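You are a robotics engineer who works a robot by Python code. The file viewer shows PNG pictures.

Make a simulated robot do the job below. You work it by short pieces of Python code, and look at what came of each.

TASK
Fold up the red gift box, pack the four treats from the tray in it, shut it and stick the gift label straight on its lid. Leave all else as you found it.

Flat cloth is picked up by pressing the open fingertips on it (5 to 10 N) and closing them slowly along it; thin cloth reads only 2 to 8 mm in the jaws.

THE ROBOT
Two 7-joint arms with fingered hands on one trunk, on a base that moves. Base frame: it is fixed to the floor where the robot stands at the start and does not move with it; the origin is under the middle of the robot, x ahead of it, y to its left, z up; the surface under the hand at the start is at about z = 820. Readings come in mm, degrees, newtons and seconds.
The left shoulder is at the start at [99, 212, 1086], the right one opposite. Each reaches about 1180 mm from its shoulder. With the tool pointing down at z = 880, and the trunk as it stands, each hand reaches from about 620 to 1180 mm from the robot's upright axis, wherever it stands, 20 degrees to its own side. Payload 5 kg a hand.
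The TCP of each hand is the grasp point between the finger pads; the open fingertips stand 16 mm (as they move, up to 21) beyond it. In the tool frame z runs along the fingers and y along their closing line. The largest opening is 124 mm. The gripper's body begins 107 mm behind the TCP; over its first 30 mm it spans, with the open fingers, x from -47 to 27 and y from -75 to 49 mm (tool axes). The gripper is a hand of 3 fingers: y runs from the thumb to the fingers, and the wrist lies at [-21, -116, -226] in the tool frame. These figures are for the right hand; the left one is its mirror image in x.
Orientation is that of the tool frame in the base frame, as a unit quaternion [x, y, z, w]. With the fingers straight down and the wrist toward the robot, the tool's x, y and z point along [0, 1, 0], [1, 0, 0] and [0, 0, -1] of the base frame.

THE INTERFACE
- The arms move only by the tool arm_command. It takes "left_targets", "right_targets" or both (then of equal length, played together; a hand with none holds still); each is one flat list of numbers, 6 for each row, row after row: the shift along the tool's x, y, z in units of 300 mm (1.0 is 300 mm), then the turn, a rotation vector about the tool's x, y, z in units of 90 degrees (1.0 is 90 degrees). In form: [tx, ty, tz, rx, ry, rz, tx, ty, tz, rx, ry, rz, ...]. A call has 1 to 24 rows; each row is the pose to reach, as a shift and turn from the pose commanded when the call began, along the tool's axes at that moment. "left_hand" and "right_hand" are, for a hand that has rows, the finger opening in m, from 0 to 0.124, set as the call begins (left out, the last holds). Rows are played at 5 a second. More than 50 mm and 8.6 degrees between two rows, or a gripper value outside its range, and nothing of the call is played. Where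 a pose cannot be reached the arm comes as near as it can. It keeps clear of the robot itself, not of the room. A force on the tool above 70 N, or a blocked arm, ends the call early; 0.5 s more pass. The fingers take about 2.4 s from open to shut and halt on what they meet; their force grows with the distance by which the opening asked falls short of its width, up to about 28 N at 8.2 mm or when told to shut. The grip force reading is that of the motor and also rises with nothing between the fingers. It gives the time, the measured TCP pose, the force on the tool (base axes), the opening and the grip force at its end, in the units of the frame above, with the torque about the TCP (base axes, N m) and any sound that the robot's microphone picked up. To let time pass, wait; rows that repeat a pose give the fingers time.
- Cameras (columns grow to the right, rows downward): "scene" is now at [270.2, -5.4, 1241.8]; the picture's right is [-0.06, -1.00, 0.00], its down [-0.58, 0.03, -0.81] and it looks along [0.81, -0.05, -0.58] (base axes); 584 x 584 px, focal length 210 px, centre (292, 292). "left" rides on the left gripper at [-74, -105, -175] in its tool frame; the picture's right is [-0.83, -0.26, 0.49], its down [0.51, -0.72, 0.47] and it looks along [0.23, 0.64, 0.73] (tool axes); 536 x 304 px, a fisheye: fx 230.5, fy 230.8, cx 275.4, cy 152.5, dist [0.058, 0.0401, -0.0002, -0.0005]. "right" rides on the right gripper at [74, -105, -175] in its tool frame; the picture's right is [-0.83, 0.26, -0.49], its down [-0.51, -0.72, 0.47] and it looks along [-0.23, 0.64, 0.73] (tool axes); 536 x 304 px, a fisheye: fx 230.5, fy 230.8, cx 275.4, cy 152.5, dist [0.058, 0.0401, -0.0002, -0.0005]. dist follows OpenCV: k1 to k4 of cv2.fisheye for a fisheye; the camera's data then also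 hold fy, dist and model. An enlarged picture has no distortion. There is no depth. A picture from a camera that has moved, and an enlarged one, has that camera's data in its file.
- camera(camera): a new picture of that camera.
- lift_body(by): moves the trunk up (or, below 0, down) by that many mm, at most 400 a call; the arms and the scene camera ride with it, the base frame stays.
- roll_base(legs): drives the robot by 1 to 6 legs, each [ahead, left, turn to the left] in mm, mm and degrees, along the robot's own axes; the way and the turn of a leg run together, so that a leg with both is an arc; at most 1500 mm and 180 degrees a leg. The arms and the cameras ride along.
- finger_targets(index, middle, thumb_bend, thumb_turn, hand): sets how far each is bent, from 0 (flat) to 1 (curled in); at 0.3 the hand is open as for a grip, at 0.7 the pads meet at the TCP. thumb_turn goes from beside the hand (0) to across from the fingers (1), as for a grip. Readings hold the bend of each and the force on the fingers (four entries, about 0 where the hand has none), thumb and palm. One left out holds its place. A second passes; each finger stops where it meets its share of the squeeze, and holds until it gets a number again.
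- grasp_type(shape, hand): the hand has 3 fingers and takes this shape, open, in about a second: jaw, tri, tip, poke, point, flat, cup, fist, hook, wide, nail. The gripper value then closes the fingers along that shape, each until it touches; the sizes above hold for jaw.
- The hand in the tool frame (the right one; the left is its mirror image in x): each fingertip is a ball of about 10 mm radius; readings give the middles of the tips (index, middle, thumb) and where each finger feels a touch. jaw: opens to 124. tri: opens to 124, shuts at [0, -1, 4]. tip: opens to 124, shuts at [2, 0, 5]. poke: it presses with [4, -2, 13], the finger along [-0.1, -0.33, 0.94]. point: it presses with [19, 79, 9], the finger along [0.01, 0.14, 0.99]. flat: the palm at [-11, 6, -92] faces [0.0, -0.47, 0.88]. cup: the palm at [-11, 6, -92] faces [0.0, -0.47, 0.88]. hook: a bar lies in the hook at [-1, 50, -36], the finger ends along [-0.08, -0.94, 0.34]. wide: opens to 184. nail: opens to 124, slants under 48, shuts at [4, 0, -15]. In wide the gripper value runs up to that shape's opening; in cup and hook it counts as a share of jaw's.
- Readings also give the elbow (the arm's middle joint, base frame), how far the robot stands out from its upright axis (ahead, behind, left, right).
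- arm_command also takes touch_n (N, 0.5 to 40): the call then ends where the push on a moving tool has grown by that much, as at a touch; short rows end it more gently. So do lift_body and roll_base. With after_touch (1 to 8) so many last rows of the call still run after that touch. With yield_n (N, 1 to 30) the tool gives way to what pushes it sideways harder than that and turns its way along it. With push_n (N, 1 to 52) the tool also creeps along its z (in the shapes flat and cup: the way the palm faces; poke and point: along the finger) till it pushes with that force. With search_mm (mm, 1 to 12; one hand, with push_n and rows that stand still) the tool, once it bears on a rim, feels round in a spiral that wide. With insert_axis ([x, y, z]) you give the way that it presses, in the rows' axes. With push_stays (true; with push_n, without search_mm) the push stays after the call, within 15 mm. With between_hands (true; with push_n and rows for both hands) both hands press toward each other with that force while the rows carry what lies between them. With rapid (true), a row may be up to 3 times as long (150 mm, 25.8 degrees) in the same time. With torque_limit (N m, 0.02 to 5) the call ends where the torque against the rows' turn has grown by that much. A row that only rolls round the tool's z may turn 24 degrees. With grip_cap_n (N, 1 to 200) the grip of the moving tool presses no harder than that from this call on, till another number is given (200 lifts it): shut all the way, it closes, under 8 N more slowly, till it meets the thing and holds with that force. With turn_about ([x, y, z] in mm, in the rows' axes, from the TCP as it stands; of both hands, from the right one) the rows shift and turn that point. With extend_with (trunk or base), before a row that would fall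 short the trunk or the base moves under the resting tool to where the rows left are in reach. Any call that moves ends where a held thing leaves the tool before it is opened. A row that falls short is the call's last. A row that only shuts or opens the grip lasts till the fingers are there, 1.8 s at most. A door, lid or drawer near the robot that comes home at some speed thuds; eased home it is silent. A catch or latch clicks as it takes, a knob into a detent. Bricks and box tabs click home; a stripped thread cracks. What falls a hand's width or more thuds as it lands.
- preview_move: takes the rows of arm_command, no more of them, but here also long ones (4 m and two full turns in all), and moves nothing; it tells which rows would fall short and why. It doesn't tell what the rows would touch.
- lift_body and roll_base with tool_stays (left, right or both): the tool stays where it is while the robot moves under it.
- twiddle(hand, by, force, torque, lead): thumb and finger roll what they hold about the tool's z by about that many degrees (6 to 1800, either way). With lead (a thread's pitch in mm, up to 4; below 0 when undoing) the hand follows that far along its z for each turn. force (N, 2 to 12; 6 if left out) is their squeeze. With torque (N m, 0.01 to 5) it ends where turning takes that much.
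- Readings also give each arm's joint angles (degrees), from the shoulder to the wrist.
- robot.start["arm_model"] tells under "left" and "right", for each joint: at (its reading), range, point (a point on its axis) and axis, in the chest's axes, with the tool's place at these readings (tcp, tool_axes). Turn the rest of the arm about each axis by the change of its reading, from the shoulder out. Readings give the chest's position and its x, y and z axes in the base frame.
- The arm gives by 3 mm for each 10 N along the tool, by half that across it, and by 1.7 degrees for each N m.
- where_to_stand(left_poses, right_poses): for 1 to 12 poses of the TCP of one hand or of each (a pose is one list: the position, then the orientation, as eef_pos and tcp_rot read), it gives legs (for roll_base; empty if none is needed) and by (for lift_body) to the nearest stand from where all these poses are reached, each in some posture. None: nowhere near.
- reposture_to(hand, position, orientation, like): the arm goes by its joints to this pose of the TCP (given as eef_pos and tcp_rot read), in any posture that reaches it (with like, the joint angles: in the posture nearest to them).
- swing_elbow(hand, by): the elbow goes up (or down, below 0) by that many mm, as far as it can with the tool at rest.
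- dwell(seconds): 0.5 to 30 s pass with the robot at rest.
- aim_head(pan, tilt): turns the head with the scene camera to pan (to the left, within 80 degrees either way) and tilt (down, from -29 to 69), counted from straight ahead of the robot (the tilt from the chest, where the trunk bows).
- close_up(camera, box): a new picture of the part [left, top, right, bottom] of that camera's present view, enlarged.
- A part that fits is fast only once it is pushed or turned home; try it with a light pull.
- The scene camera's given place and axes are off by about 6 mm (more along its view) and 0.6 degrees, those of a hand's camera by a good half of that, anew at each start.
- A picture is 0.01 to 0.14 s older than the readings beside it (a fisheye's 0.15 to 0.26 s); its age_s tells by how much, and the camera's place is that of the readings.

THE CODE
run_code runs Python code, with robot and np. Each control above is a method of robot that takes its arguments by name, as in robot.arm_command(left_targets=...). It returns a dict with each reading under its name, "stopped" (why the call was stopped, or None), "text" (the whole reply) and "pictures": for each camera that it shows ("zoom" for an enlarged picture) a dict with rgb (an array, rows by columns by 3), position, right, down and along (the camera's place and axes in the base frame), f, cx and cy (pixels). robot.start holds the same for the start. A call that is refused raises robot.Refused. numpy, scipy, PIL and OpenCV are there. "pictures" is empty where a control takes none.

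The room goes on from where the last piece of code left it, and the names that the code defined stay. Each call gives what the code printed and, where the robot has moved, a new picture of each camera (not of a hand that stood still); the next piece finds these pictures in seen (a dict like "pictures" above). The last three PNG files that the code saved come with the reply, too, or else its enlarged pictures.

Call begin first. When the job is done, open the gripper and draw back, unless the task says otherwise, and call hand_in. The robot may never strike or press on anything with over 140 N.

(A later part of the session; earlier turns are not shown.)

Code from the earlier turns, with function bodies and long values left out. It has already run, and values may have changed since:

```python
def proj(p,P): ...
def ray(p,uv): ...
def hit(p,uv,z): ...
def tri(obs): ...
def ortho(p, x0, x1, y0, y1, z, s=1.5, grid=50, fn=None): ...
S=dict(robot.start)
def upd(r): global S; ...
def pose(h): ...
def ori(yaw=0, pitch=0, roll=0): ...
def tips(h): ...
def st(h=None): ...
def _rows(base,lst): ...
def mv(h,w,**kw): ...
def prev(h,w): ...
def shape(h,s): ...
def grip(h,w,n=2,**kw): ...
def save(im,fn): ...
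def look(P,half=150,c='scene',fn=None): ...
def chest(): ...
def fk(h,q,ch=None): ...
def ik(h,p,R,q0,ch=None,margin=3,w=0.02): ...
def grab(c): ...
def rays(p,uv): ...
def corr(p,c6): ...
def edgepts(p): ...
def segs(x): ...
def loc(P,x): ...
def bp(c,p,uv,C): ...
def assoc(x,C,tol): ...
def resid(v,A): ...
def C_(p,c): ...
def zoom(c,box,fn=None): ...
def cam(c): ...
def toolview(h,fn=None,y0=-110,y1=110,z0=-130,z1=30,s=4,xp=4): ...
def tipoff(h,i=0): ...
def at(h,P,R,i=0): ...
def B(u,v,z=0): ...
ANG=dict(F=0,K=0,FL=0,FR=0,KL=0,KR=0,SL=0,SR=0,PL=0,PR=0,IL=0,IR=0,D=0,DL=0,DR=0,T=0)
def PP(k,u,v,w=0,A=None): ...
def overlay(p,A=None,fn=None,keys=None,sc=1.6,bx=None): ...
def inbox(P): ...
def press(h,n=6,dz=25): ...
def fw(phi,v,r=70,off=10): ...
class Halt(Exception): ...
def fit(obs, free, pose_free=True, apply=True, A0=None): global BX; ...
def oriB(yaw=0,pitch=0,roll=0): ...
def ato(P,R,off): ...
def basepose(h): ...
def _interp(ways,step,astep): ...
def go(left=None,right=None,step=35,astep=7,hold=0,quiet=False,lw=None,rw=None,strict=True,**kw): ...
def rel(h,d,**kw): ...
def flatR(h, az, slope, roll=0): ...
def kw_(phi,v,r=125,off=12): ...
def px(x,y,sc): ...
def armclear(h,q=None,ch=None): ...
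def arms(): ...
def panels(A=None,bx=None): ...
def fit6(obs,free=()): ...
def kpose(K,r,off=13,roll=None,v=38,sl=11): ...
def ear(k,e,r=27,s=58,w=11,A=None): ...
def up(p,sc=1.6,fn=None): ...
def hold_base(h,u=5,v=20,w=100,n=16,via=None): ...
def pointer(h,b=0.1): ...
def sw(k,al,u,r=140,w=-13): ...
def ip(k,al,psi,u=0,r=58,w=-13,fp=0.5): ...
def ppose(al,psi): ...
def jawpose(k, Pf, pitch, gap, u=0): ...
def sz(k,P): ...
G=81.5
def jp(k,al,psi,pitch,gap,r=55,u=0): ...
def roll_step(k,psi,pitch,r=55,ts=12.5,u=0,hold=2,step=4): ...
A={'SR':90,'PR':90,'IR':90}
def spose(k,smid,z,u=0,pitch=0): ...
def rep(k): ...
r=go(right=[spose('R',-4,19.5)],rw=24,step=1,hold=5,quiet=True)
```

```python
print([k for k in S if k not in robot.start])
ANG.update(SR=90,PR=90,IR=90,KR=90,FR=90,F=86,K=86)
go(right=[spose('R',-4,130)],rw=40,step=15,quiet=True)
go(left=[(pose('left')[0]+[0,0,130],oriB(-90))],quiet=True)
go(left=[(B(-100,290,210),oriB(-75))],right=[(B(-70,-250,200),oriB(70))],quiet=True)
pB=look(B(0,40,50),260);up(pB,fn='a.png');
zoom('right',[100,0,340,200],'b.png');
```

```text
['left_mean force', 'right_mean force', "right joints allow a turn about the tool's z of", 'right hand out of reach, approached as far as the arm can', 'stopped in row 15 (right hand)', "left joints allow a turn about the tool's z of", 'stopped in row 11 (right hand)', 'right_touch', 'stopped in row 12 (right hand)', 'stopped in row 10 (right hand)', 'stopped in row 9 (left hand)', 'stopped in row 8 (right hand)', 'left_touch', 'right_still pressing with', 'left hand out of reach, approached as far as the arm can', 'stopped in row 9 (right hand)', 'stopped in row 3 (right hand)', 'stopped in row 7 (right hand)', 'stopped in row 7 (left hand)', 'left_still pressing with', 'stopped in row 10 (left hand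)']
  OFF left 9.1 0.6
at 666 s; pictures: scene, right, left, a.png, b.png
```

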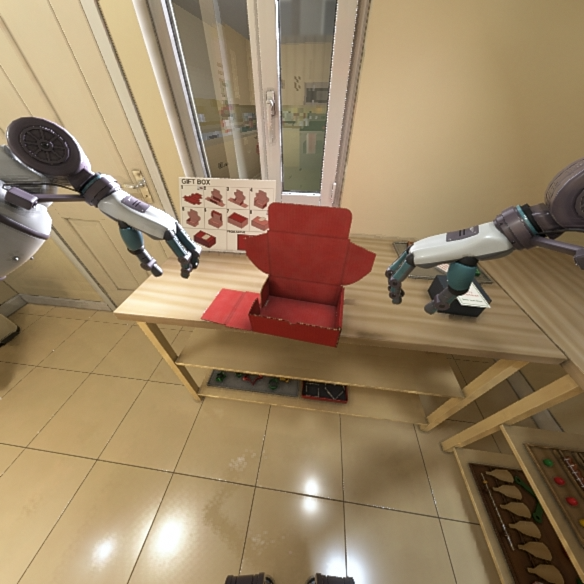

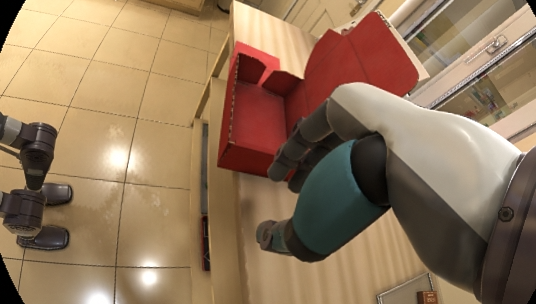

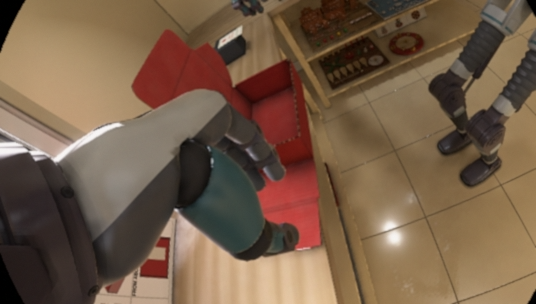

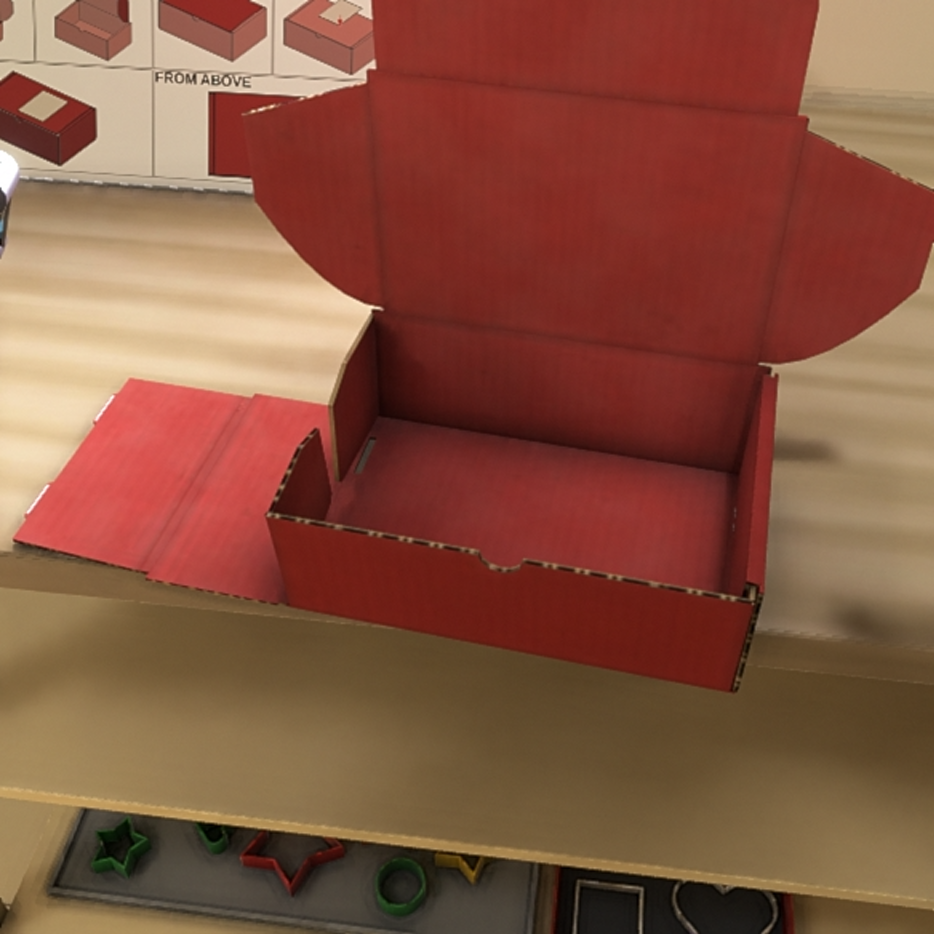

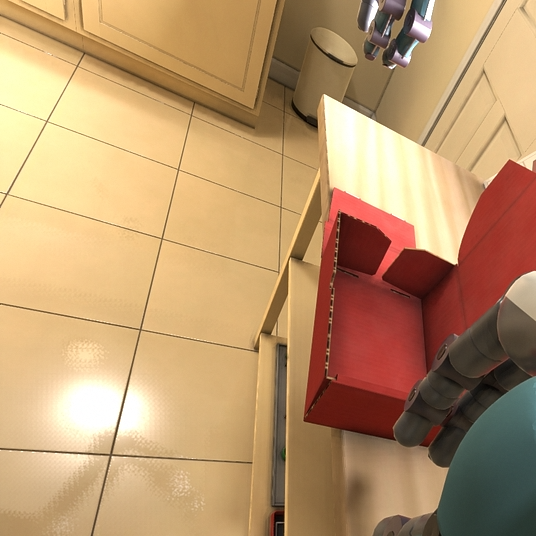

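```python
fit([(pB,1.6,[('IL',74,291,130,378),('IL',-74,291,13,539),('SL',79.5,204,254,394),('SL',-79.5,204,147,578),('DL',281,183,243,114),('F',-148.5,0,501,570),('F',-159.5,119,269,514),('F',-159.5,-119,754,600),('B',41.5,115.5,367,455),('D',311,-111,808,118)])],['K','F'])
_upd0=upd
def upd(r):
    _upd0(r)
    known=('time','left','right','trunk','robot x','stands','chest','head','stopped in row')
    for ln in r['text'].split('\n'):
        if ln.strip() and not ln.startswith(known): print('  !!',ln)
    return r
shape('right','poke');grip('right',0,n=2)
R=oriB(90)
go(right=[at('right',B(5,-116,130),R),at('right',B(5,-116,108),R)],hold=2,quiet=True)
r=rel('right',(0,0,-20),step=2,touch_n=2,quiet=True);print(inbox(tips('right')[0]),S['right_touch'])
r=mv('right',pose('right'),hold=8,push_n=14);print(inbox(tips('right')[0]))
look(B(0,-116,70),80,fn='a.png')
rel('right',(0,0,40),quiet=True);
```

```text
BX [685.6 204.2 -12.2] {'K': 85.9, 'F': 84.6} res [0.5 2.7 1.3 0.3 1.1 0.9 0.8 0.3 1.4 1.5]
  !! heard: click, click
  >> heard: click, click
[   4.7 -116.7   94.9] [[6.3, -8.5, 9.5], None, None]
right pos [673.6  85.8 889.6] z [0.0, 0.0, -1.0] y [0.21, 0.98, 0.0] F [0.3, 0.5, 0.6] w 0.0 ff [0.3, 0.0, 0.0, 0.0, 0.0, 0.1]
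[   8.3 -118.1   65.5]
at 677 s; pictures: scene, right, a.png
```

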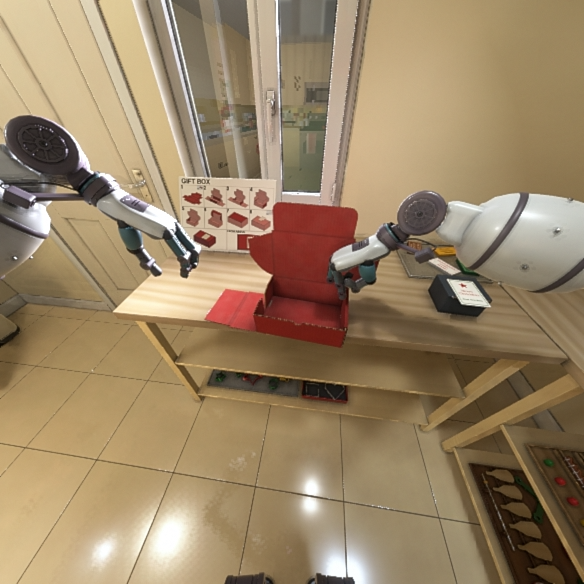

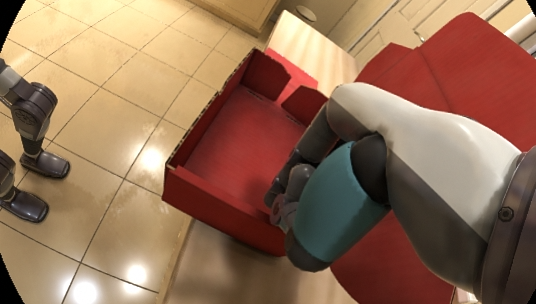

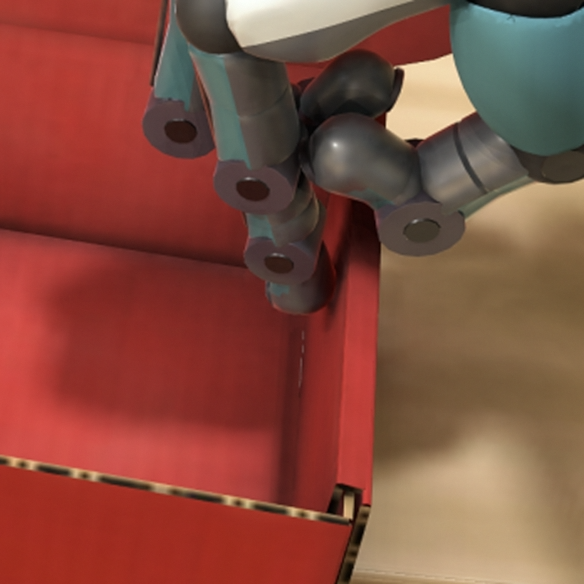

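```python
go(right=[(B(-70,-260,200),oriB(70))],quiet=True)
shape('right','jaw')
pB=look(B(0,30,50),270);up(pB,fn='a.png');
```

```text
at 681 s; pictures: scene, right, a.png
```

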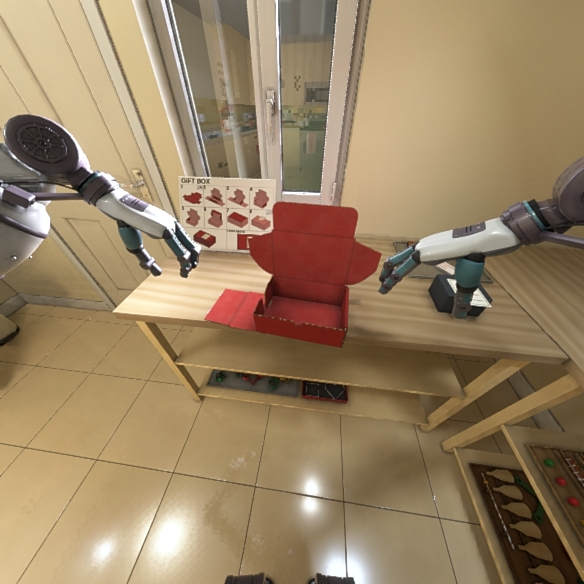

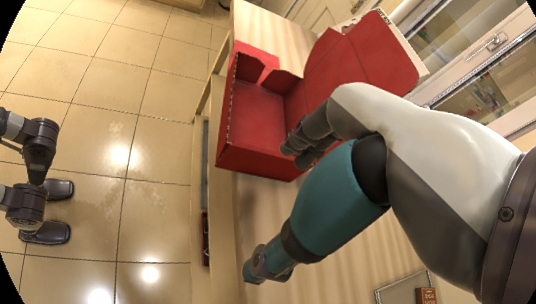

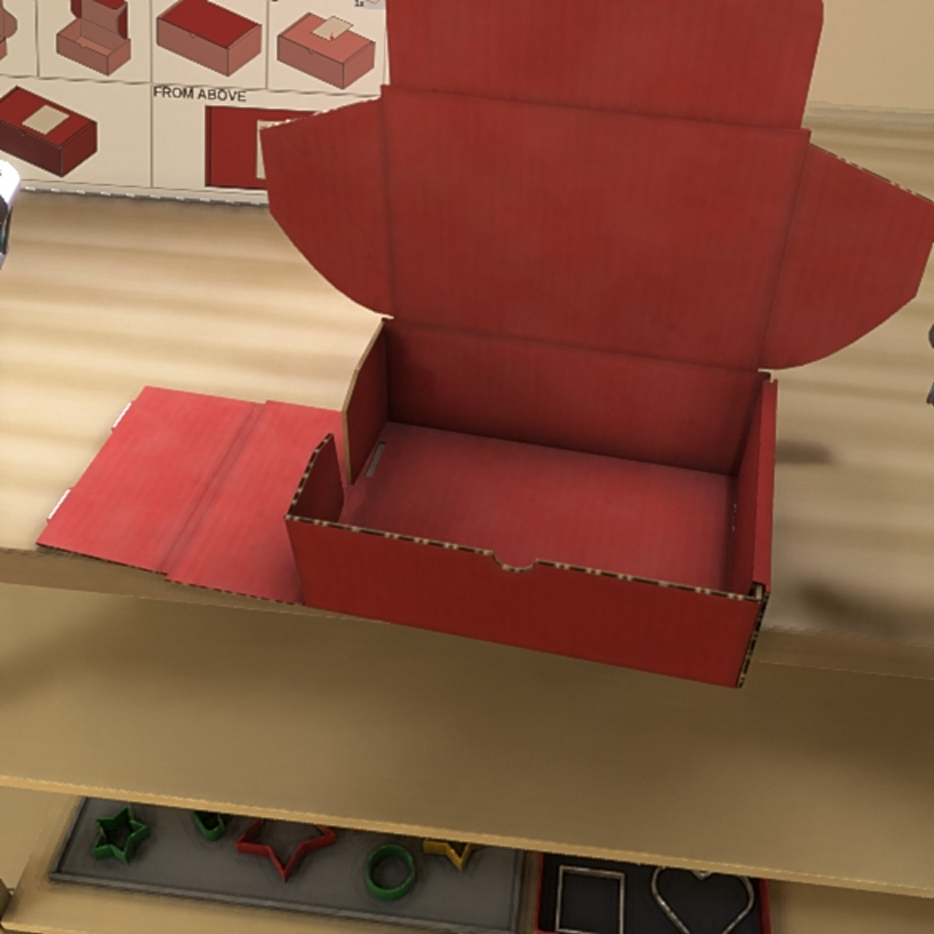

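```python
fit([(pB,1.6,[('IL',74,291,146,386),('IL',-74,291,36,542),('SL',79.5,204,267,401),('SL',-79.5,204,167,579),('DL',281,183,258,126),('F',-148.5,0,514,569),('F',-159.5,119,288,517),('F',-159.5,-119,759,598),('B',41.5,115.5,376,460),('D',311,-111,810,130)])],['K','F'])
go(right=[spose('R',-3.5,135),spose('R',-3.5,55)],rw=50,step=25,hold=2,quiet=True)
grip('right',0,n=6,grip_cap_n=15);rep('R')
go(right=[spose('R',-3.5,57)],quiet=True)
BX=np.array([698.,185,1.0])
go(right=[spose('R',-3.5,57)],step=4,astep=1.2,hold=2)
go(right=[spose('R',-3.5,55)],step=2,hold=1,quiet=True)
grip('right',50,n=3)
go(right=[spose('R',-3.5,135),(B(-70,-260,200),oriB(70))],quiet=True)
pB=look(B(0,50,50),280);overlay(pB,fn='a.png');
```

```text
BX [682.7 191.3 -11.9] {'K': 85.5, 'F': 84.9} res [0.3 2.7 1.4 0.1 1.4 0.5 0.9 0.9 1.6 1.4]
w 6.0 tips [array([-14.4,  55.1]), array([-13.9,  53.2]), array([ 9.9, 55.8])] ff [7.4, 5.6, 0.0, 0.0, 13.3, 0.1] F [-0.09, 0.1, 0.07]
right pos [695.9  69.5 881. ] z [-0.0, 0.0, -1.0] y [-0.02, 1.0, 0.0] F [0.7, 0.1, 0.2] w 4.7 ff [8.1, 4.9, 0.0, 0.1, 13.1, 0.0]
at 697 s; pictures: scene, right, a.png
```

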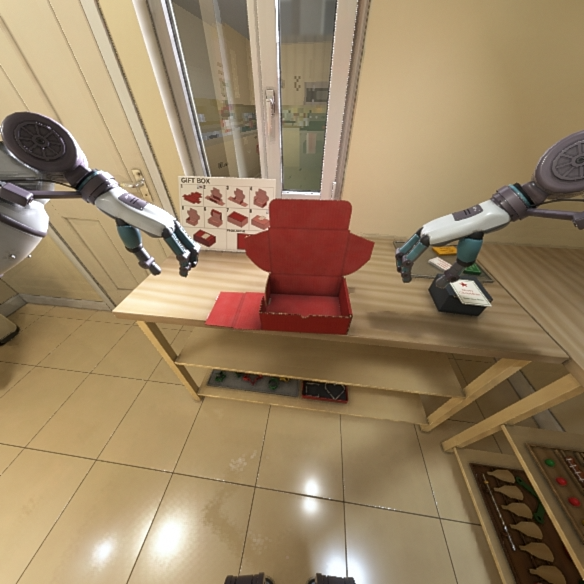

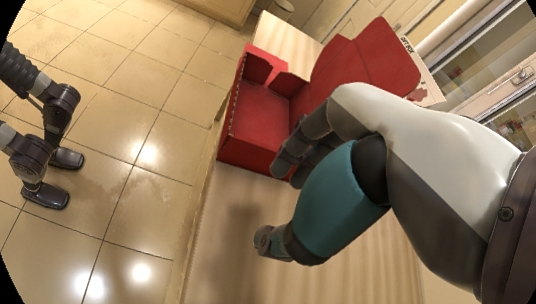

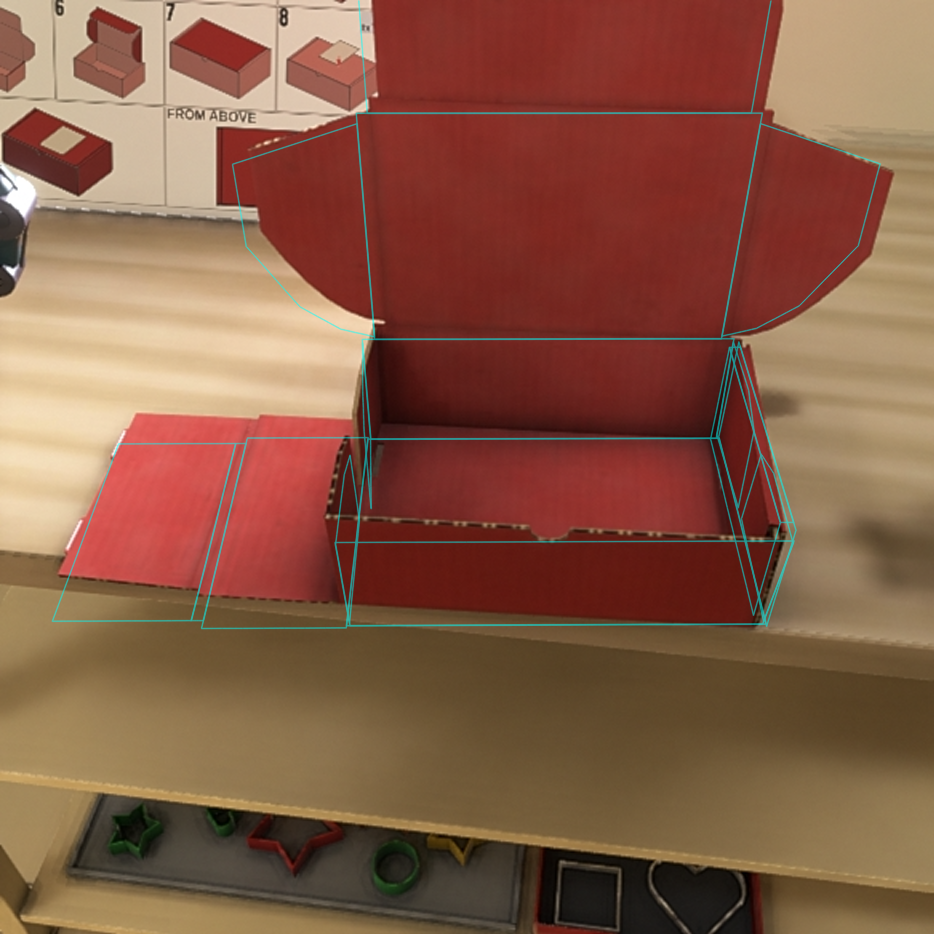

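```python
fit([(pB,1.6,[('IL',74,291,135,413),('IL',-74,291,58,575),('SL',79.5,204,259,415),('DL',281,183,249,149),('DR',281,-183,894,172),('F',-148.5,0,550,539),('F',-159.5,119,327,516),('F',-159.5,-119,777,541),('B',-78,-121,757,623),('D',311,-111,773,110)])],['K','F'])
go(right=[spose('R',-3.5,135),spose('R',-3.5,55)],rw=50,step=25,hold=2,quiet=True)
grip('right',0,n=6,grip_cap_n=22);rep('R')
BX=np.array([694.,185,4.5])
go(right=[spose('R',-3.5,56)],step=4,astep=1.0,hold=2)
go(right=[spose('R',-3.5,55)],step=2,hold=1,quiet=True)
grip('right',50,n=3)
go(right=[spose('R',-3.5,135),(B(-70,-260,200),oriB(70))],quiet=True)
pB=look(B(0,50,50),280);overlay(pB,fn='a.png');
```

```text
BX [706.6 185.9  -3.2] {'K': 86.2, 'F': 84.7} res [1.1 2.1 1.2 0.8 1.1 0.6 0.7 1.4 1.6 2.7]
w 4.4 tips [array([-12.5,  57. ]), array([-11.6,  56.4]), array([11.1, 58.2])] ff [13.2, 7.1, 0.0, 0.1, 19.9, 0.1] F [-0.06, 0.1, 0.15]
right pos [700.6  65.4 881.9] z [-0.01, 0.0, -1.0] y [-0.07, 1.0, 0.0] F [-0.4, -0.3, 0.7] w 4.2 ff [13.6, 6.6, 0.0, 0.0, 20.2, 0.0]
at 711 s; pictures: scene, right, a.png
```

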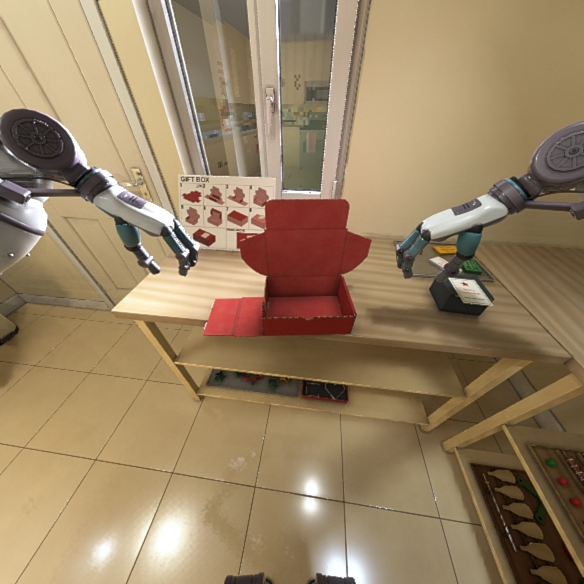

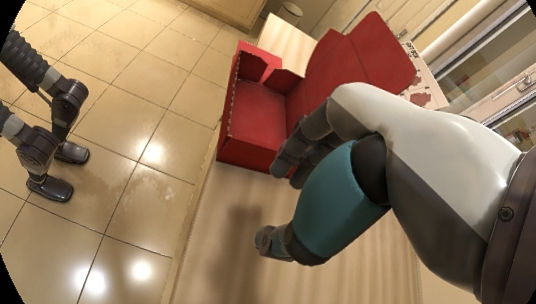

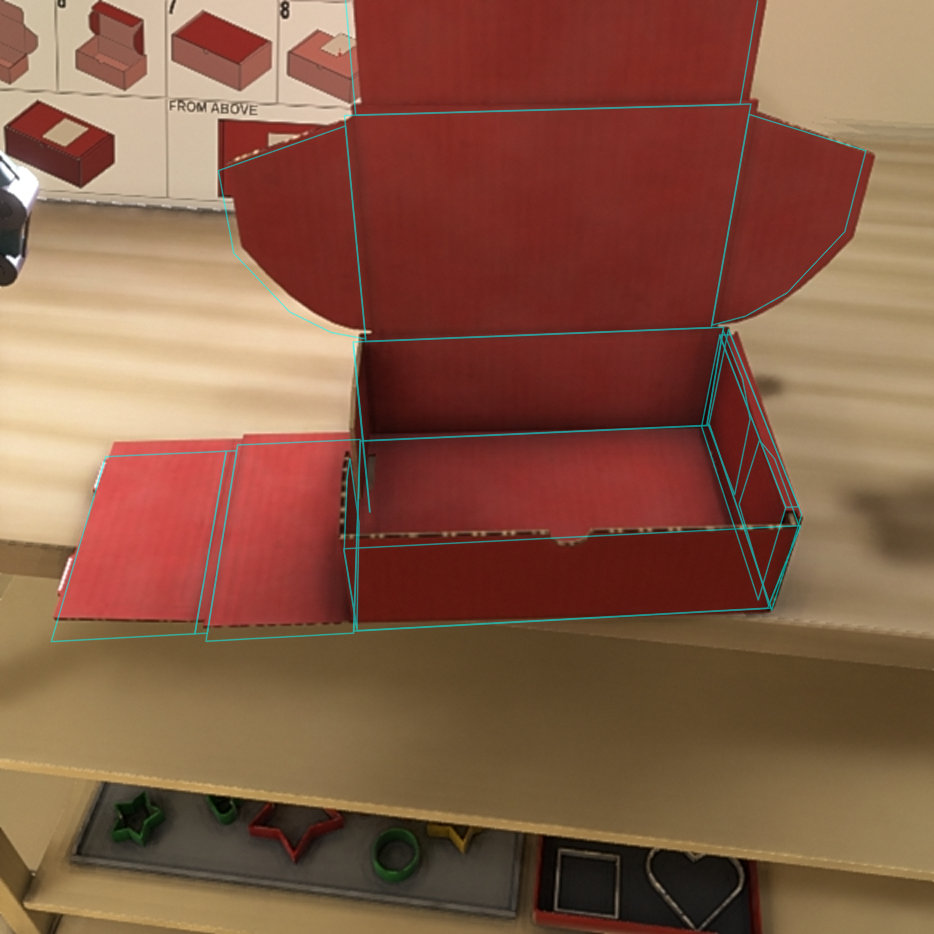

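```python
fit([(pB,1.6,[('IL',74,291,114,442),('IL',-74,291,54,618),('SL',79.5,204,243,435),('SL',-79.5,204,205,626),('DL',281,183,228,163),('DR',281,-183,875,154),('F',-148.5,0,569,543),('F',-159.5,119,341,536),('F',-159.5,-119,797,523),('D',311,-111,757,101)])],['K','F'])
def pointer(h,b=0.1):
    shape(h,'fist');grip(h,0,n=3)
    for i in range(8):
        upd(robot.finger_targets(middle=b,hand=h))
        if abs(S[h+'_bend'][1]-b)<0.025: break
    upd(robot.dwell(seconds=0.8))
    print(h,i,S[h+'_fingertips'],S[h+'_bend']);return np.array(S[h+'_fingertips'][1])
go(left=[(B(-100,400,200),oriB(-75))],quiet=True)
ML=pointer('left',0.06)
RL=flatR('left',-78,20,50)
go(left=[ato(B(-60,335,90),RL,ML)],hold=2,quiet=True);ML=np.array(S['left_fingertips'][1]);print(ML)
go(left=[ato(B(-60,328,-16),RL,ML)],step=15,hold=2);arms()
R=oriB(90,0)
go(right=[(B(-5,-45,150),R),(B(8,-45,32),R)],rw=46,hold=2,quiet=True);press('right',18);print(inbox(tips('right')),inbox(tips('left')))
overlay(look(B(0,100,40),250),fn='a.png');
```

```text
BX [697.3 184.2   2.6] {'K': 86.0, 'F': 85.0} res [0.2 2.1 1.3 0.3 0.7 1.  0.4 0.2 0.7 1.6]
left 4 [[-7.5, -6.3, -70.1], [16.5, 120.7, -14.3], [-24.7, 21.0, -22.9]] [1.0, 0.06, 1.0, 0.63]
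[ 16.5 120.7 -14.3]
left pos [524.1 585.  792.8] z [-0.48, -0.54, -0.69] y [0.68, -0.73, 0.1] F [-0.2, -0.3, 0.0] w 41.9 ff [0.1, 0.0, 0.0, 0.0, 0.1, 0.0]
left q [56.2, 78.3, -45.3, 99.2, 141.1, -64.5, -42.0] elbow [160.6, 900.2, 1068.7] clear table/disp (120, 996)
right q [117.5, 72.4, -75.2, 109.8, 114.9, -70.8, -38.7] elbow [270.2, -436.3, 1162.9] clear table/disp (320, 280)
right pos [705.4 137.8 839.6] z [-0.0, 0.0, -1.0] y [-0.05, 1.0, 0.0] F [-1.8, -1.0, 19.7] w 46.6 ff [11.2, 0.1, 0.0, 0.1, 8.2, 0.1]
tip in box frame [ -3.3 -14.7  13.5]
[[ -3.3 -14.7  13.5]
 [ 21.1 -14.3  14.2]
 [  6.6 -80.6  16.9]] [[-129.8  445.9   27.3]
 [ -62.5  329.9  -15.5]
 [-146.   394.     9.7]]
at 733 s; pictures: scene, right, left, a.png
```

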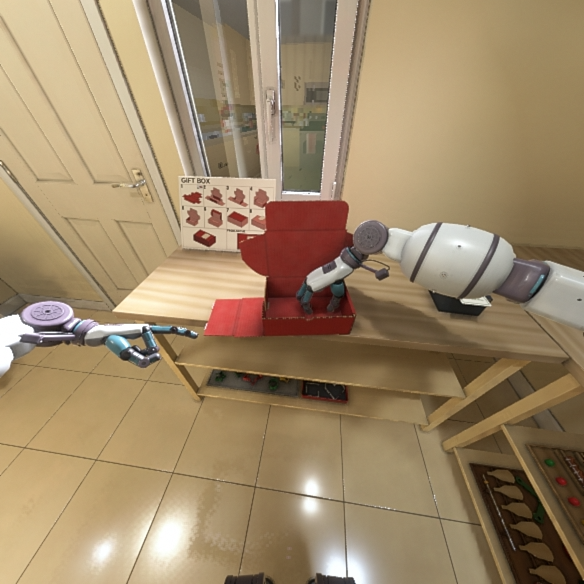

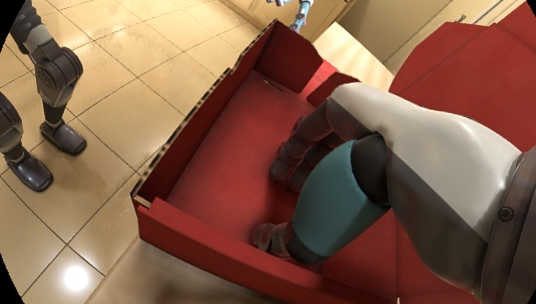

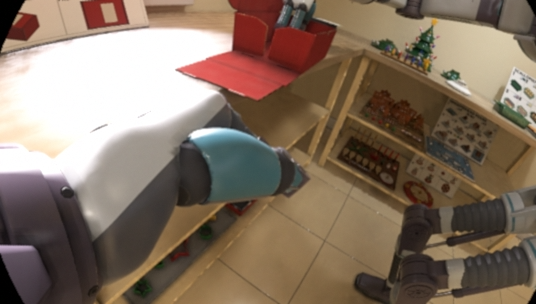

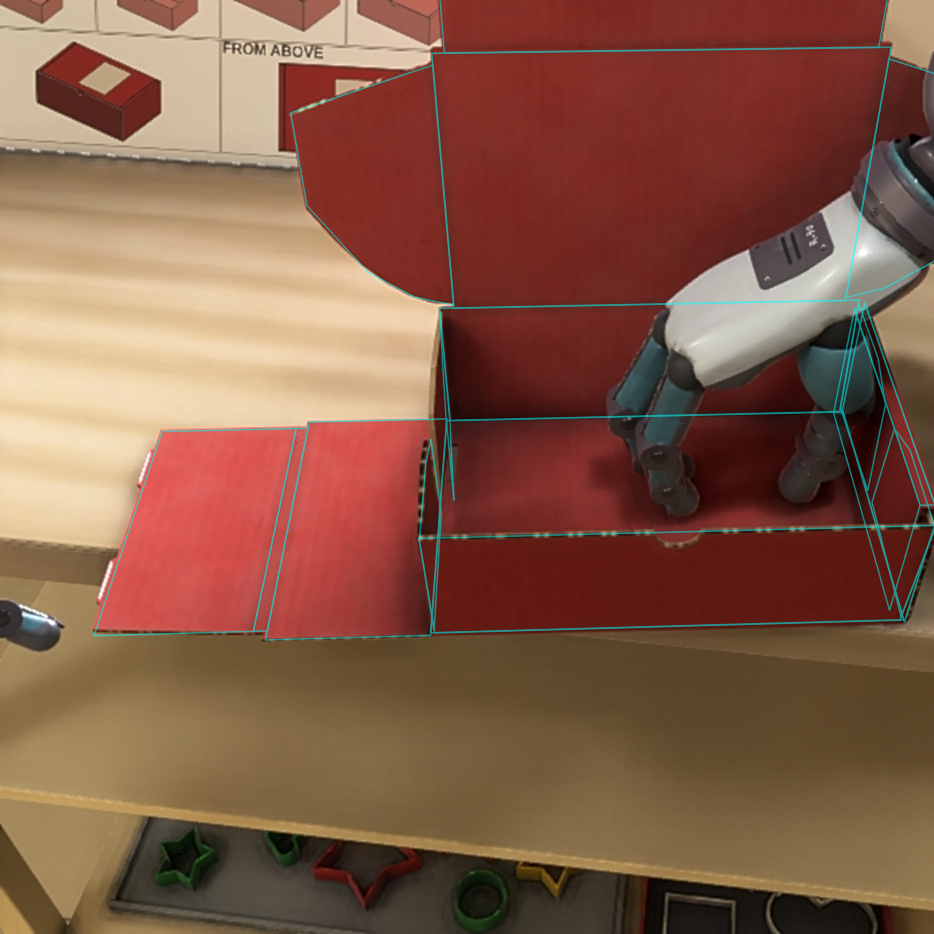

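```python
path=[ato(B(-58,268,-14),RL,ML),ato(sw('L',6,-58,147),RL,ML),ato(sw('L',14,-55,145),RL,ML)]
for al,u in ((25,-35),(38,-15),(50,-5),(62,0)):
    path.append(ato(sw('L',al,u,142),flatR('left',-np.interp(al,[14,50],[78,88]),np.interp(al,[14,50],[20,12]),50),ML))
go(left=path,step=8,astep=4,hold=2);print(inbox(tips('left')[1]),S['left_touch']);arms()
def ppose(al,psi): return ato(ip('L',al,psi),flatR('left',-90,np.interp(al+psi,[70,110,180],[12,20,48]),50),ML)
go(left=[ppose(68,12),ppose(80,13),ppose(90,15),ppose(90,30),ppose(90,45)],step=7,astep=4,hold=3);st('right');print(inbox(tips('left')[1]),S['left_touch'],S.get('left_mean force'))
A={'SL':90,'PL':22,'IL':23}
overlay(look(B(0,110,90),150),A,fn='a.png');
overlay(zoom('right',[206,0,406,130]),A,fn='b.png');
```

```text
left pos [608.2 471.8 919.1] z [-0.57, -0.54, -0.62] y [0.54, -0.81, 0.22] F [-0.4, 0.6, -0.3] w 41.9 ff [0.0, 0.7, 0.0, 0.0, 0.1, 0.0]
[ 11.5 198.2 128.7] [None, [10.5, 139.1, -18.7], None]
left q [73.9, 61.8, -43.8, 95.9, 136.7, -76.1, -26.5] elbow [272.7, 844.3, 1000.2] clear table/disp (140, 890)
right q [107.2, 45.8, -82.2, 99.1, 105.0, -61.6, -46.6] elbow [441.3, -305.1, 1080.9] clear table/disp (168, 147)
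left pos [612.3 361.4 967.7] z [-0.59, -0.31, -0.75] y [0.52, -0.85, -0.05] F [-0.4, 1.2, 1.0] w 41.9 ff [0.0, 1.9, 0.0, 0.0, 0.0, 0.1]
right pos [705.8 138.2 837.5] z [0.0, -0.01, -1.0] y [-0.05, 1.0, -0.01] F [-0.4, -2.3, 18.9] w 44.4 ff [6.9, 0.4, 0.0, 0.1, 11.3, 0.1]
[  5.   91.1 133.9] [None, [34.0, 128.7, -10.6], None] [-0.14, 1.96, 1.08]
at 747 s; pictures: scene, left, a.png, b.png
```

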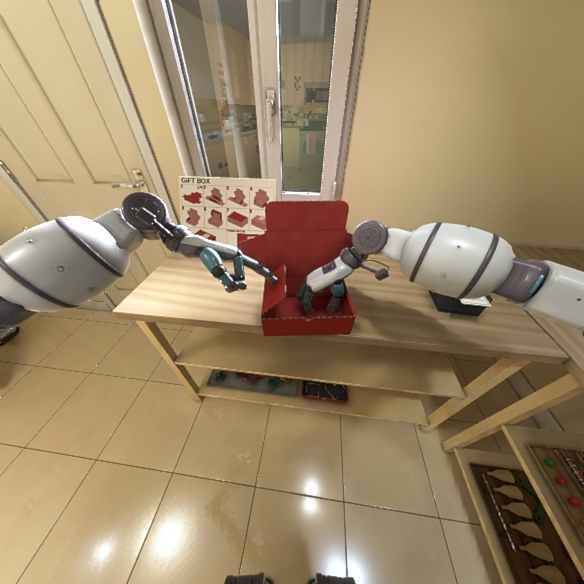

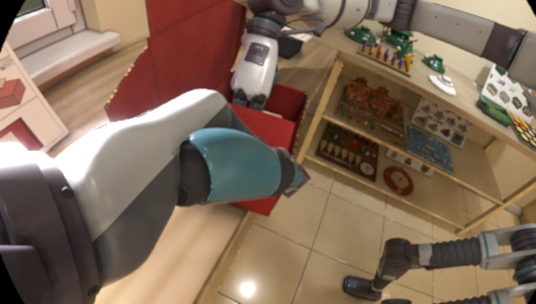

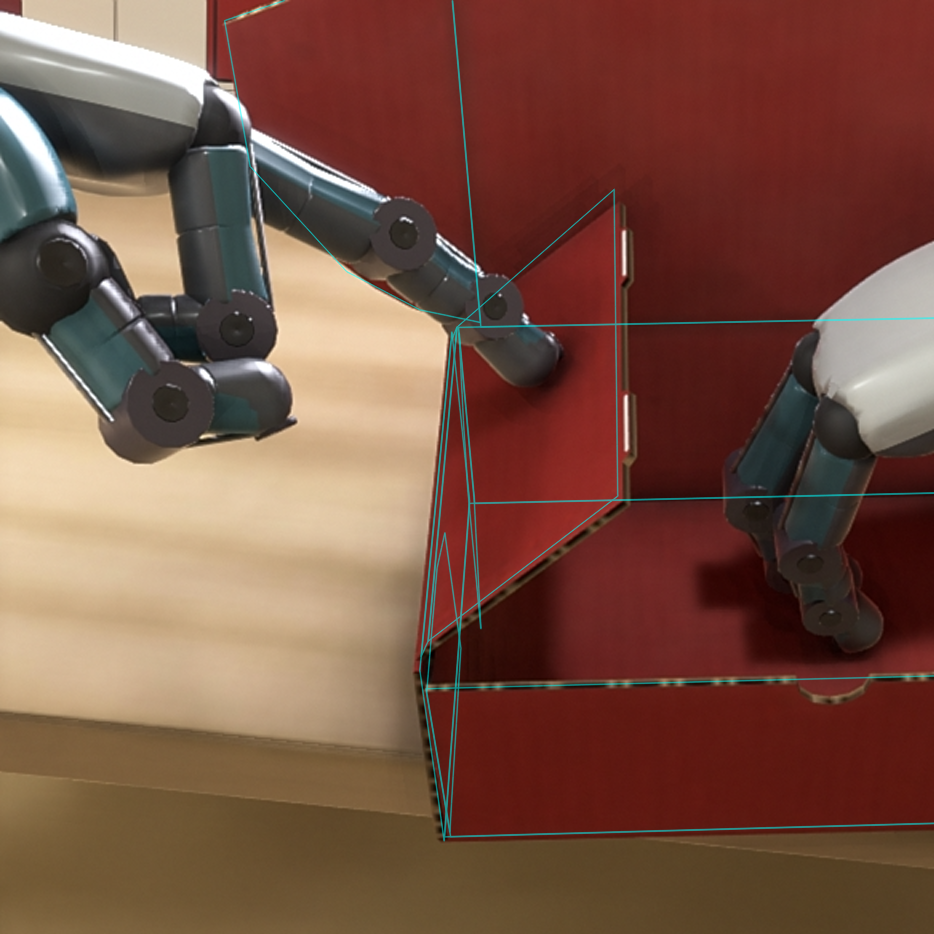

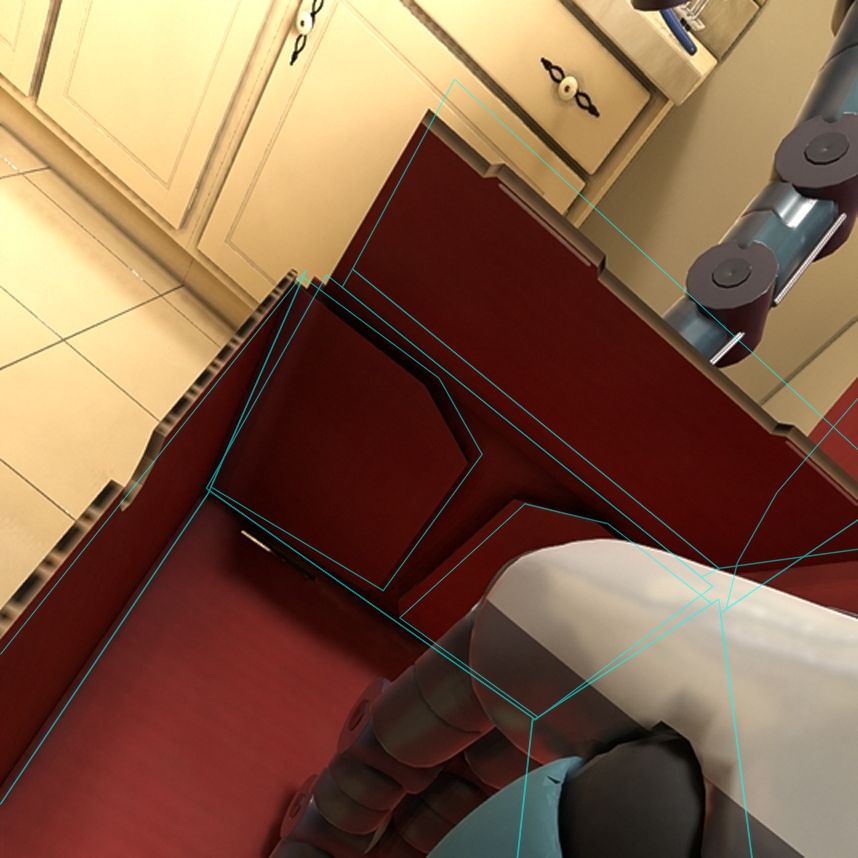

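```python
go(left=[ppose(90,60),ppose(90,75),ppose(90,88)],step=6,astep=4,hold=2);st('right');print(inbox(tips('left')[1]),S.get('left_mean force'))
go(left=[ppose(90,60),ppose(90,35),ppose(80,30),ppose(62,35)],step=9,astep=6,quiet=True)
go(left=[ato(B(0,260,170),flatR('left',-90,30,20),ML)],quiet=True)
shape('left','jaw');grip('left',62,n=4);print(S['left_fingertips'])
overlay(look(B(0,110,90),170),{'SL':64,'PL':28,'IL':28},fn='a.png');
p0_=jp('L',55,45,30,G)
go(left=[(p0_[0]+[0,40,20],p0_[1]),p0_],step=20,hold=1,quiet=True);arms()
go(left=[jp('L',68,55,30,G),jp('L',80,58,30,G),jp('L',90,62,28,G),jp('L',90,77,26,G),jp('L',90,92,24,G)],step=6,hold=3);st('right');rep('L')
A={'SL':90,'PL':46,'IL':46}
overlay(look(B(0,110,70),130),A,fn='b.png');
```

```text
left pos [614.  327.4 960.2] z [-0.59, -0.08, -0.8] y [0.51, -0.8, -0.3] F [0.4, 0.8, 2.2] w 41.9 ff [0.0, 1.4, 0.0, 0.1, 0.1, 0.0]
right pos [706.  137.6 838.4] z [0.0, -0.01, -1.0] y [-0.05, 1.0, -0.01] F [-0.2, -2.0, 18.7] w 44.5 ff [7.5, 0.5, 0.0, 0.0, 10.6, 0.0]
[  6.   63.9 101.1] [0.02, 0.28, 1.23]
[[-8.9, 40.4, 4.8], [15.9, 41.0, 5.2], [-0.1, -42.0, 3.5]]
left q [76.5, 54.3, -39.1, 101.5, 122.6, -65.6, -59.6] elbow [313.7, 808.8, 971.9] clear table/disp (171, 816)
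right q [107.1, 45.7, -81.9, 99.0, 105.2, -61.7, -46.7] elbow [438.6, -304.6, 1078.9] clear table/disp (168, 148)
left pos [688.5 285.5 911.4] z [0.02, -0.42, -0.91] y [0.03, -0.91, 0.42] F [1.0, 0.1, 1.4] w 62.4 ff [0.0, 1.5, 0.0, 0.1, 0.0, 0.0]
right pos [706.  137.7 838.4] z [0.0, -0.0, -1.0] y [-0.05, 1.0, -0.0] F [0.6, -2.6, 19.4] w 44.3 ff [7.2, 0.5, 0.1, 0.0, 11.0, 0.0]
w 62.4 tips [array([-58.4, 103.5]), array([-58.9, 103.3]), array([17.4, 70.2])] ff [0.0, 1.5, 0.0, 0.1, 0.0, 0.0] F [0.07, 0.33, 1.59]
at 765 s; pictures: scene, left, a.png, b.png
```

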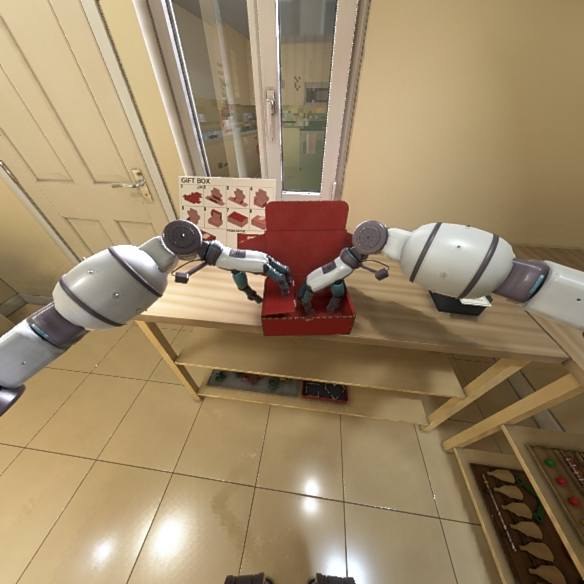

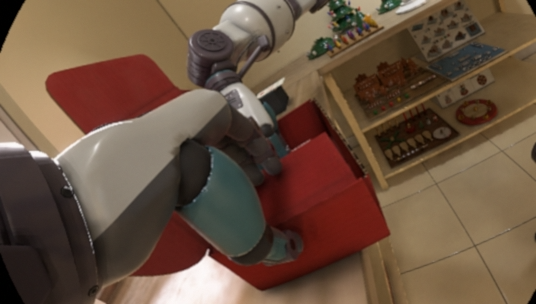

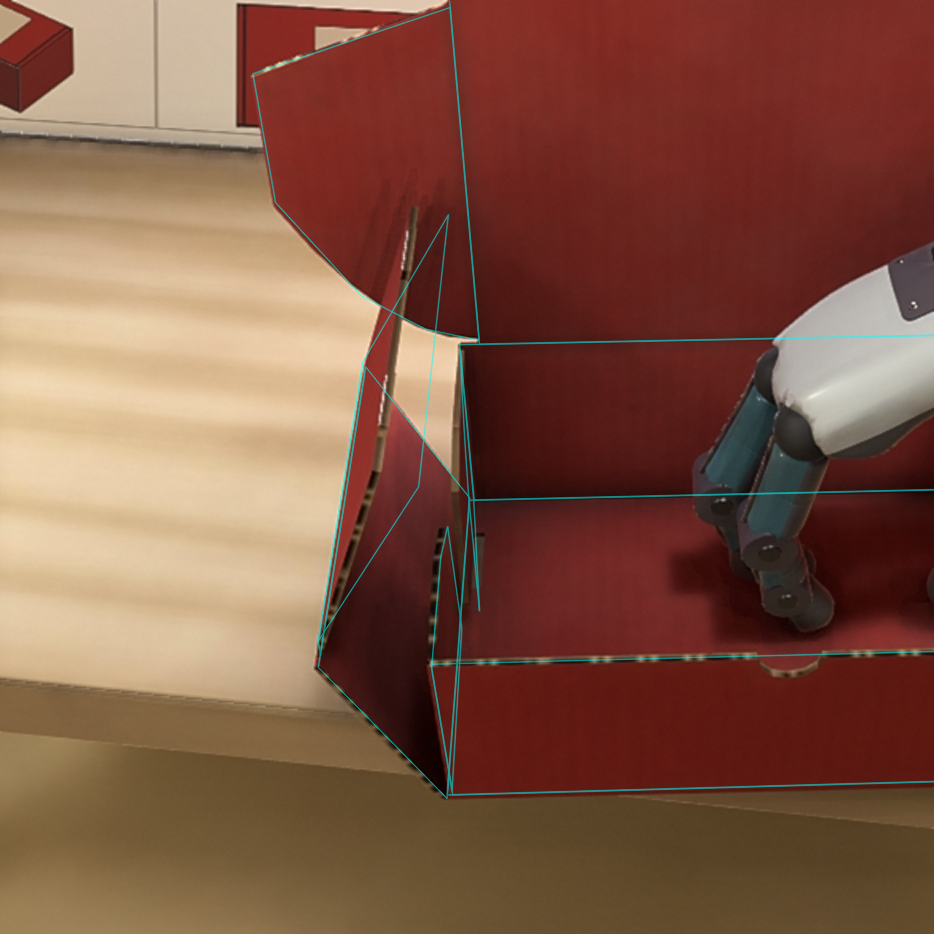

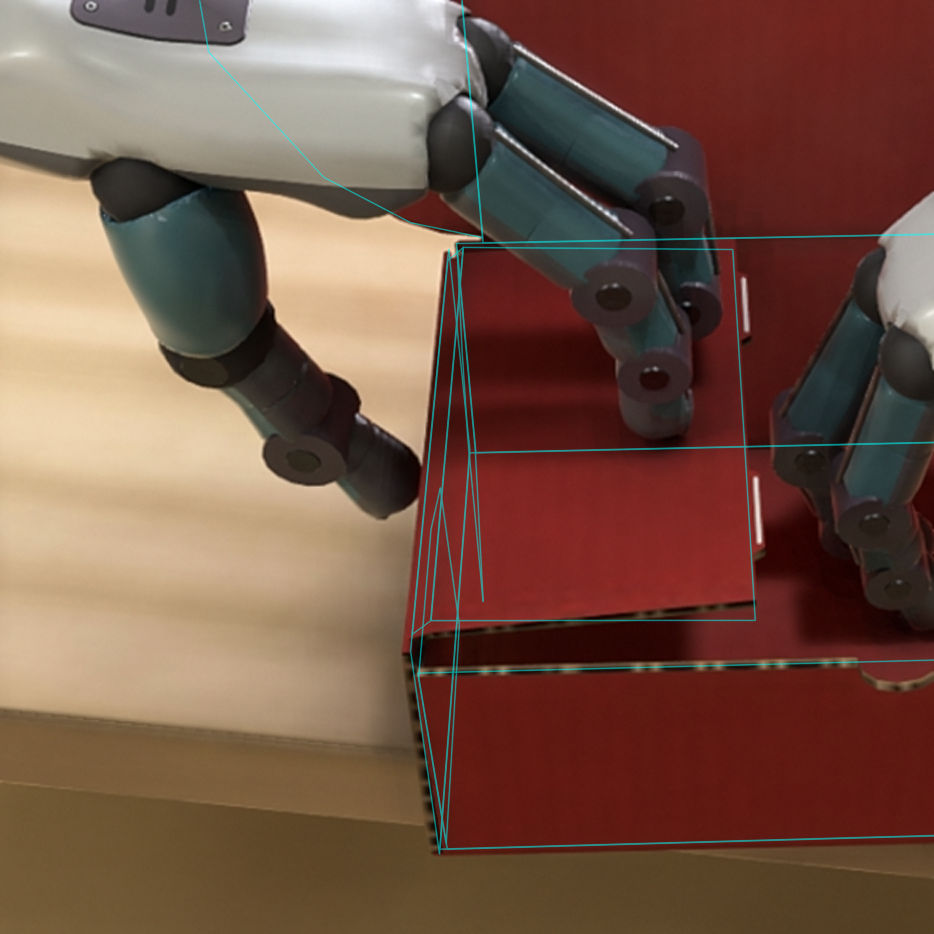

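```python
for psi,pt in ((108,18),(124,12),(138,7),(150,4)):
    roll_step('L',psi,pt,ts=13.5)
roll_step('L',157,2,r=60,ts=13)
go(left=[spose('L',-12,27),spose('L',-13,19)],lw=33,step=3,hold=3,quiet=True);rep('L')
zoom('right',[186,20,346,170],'a.png')
for w in (27,21,15):
    go(left=[spose('L',12.5-(w+19.5)/2,19.5)],lw=w,step=3,hold=4,quiet=True,grip_cap_n=200);rep('L')
zoom('right',[186,20,346,170],'b.png');
```

```text
108 w 59.7 59.1 tips [array([-60.4,  86.7]), array([-60.2,  86.8]), array([16.4, 61.8])] ff [0.0, 1.2, 0.0, 0.1, 0.0, 0.1] F [-0.35, 0.06, 1.27]
124 w 54.4 53.9 tips [array([-58.9,  71.3]), array([-58.3,  71.9]), array([16. , 55.9])] ff [0.1, 1.8, 0.0, 0.0, 0.1, 0.0] F [0.43, -0.9, 1.47]
138 w 47.1 45.0 tips [array([-48.1,  56.9]), array([-50.7,  58.6]), array([14.7, 51.3])] ff [1.5, 0.8, 0.0, 0.1, 3.3, 0.0] F [0.53, -0.16, 2.79]
150 w 39.2 36.9 tips [array([-42.2,  49.9]), array([-43.1,  50.4]), array([13.3, 46.1])] ff [1.6, 0.4, 0.0, 0.0, 1.9, 0.0] F [0.09, 3.45, 4.06]
157 w 35.3 34.3 tips [array([-40.5,  38.5]), array([-41.4,  39.2]), array([14.8, 37.9])] ff [1.5, 0.2, 0.0, 0.0, 1.4, 0.0] F [-0.26, 2.03, 3.82]
w 33.0 tips [array([-39.1,  20. ]), array([-38.5,  21.4]), array([14.7, 22. ])] ff [1.2, 0.2, 0.0, 0.0, 1.1, 0.0] F [-0.32, -0.11, 1.0]
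w 29.2 tips [array([-32.3,  21.7]), array([-33.2,  21.6]), array([13.9, 22.5])] ff [1.0, 0.1, 0.1, 0.0, 3.4, 0.0] F [0.28, 2.63, -0.03]
w 24.7 tips [array([-26.8,  21.4]), array([-27.8,  22.3]), array([12.5, 21.9])] ff [4.9, 1.6, 0.1, 0.0, 8.6, 0.0] F [0.51, 1.15, -0.01]
  !! heard: click, click
  >> heard: click, click
w 13.7 tips [array([-16.3,  21.9]), array([-18.4,  22.2]), array([12.2, 23.7])] ff [0.0, 0.1, 0.0, 0.1, 4.2, 0.0] F [-0.66, 5.73, -0.07]
at 779 s; pictures: scene, left, a.png, b.png
```

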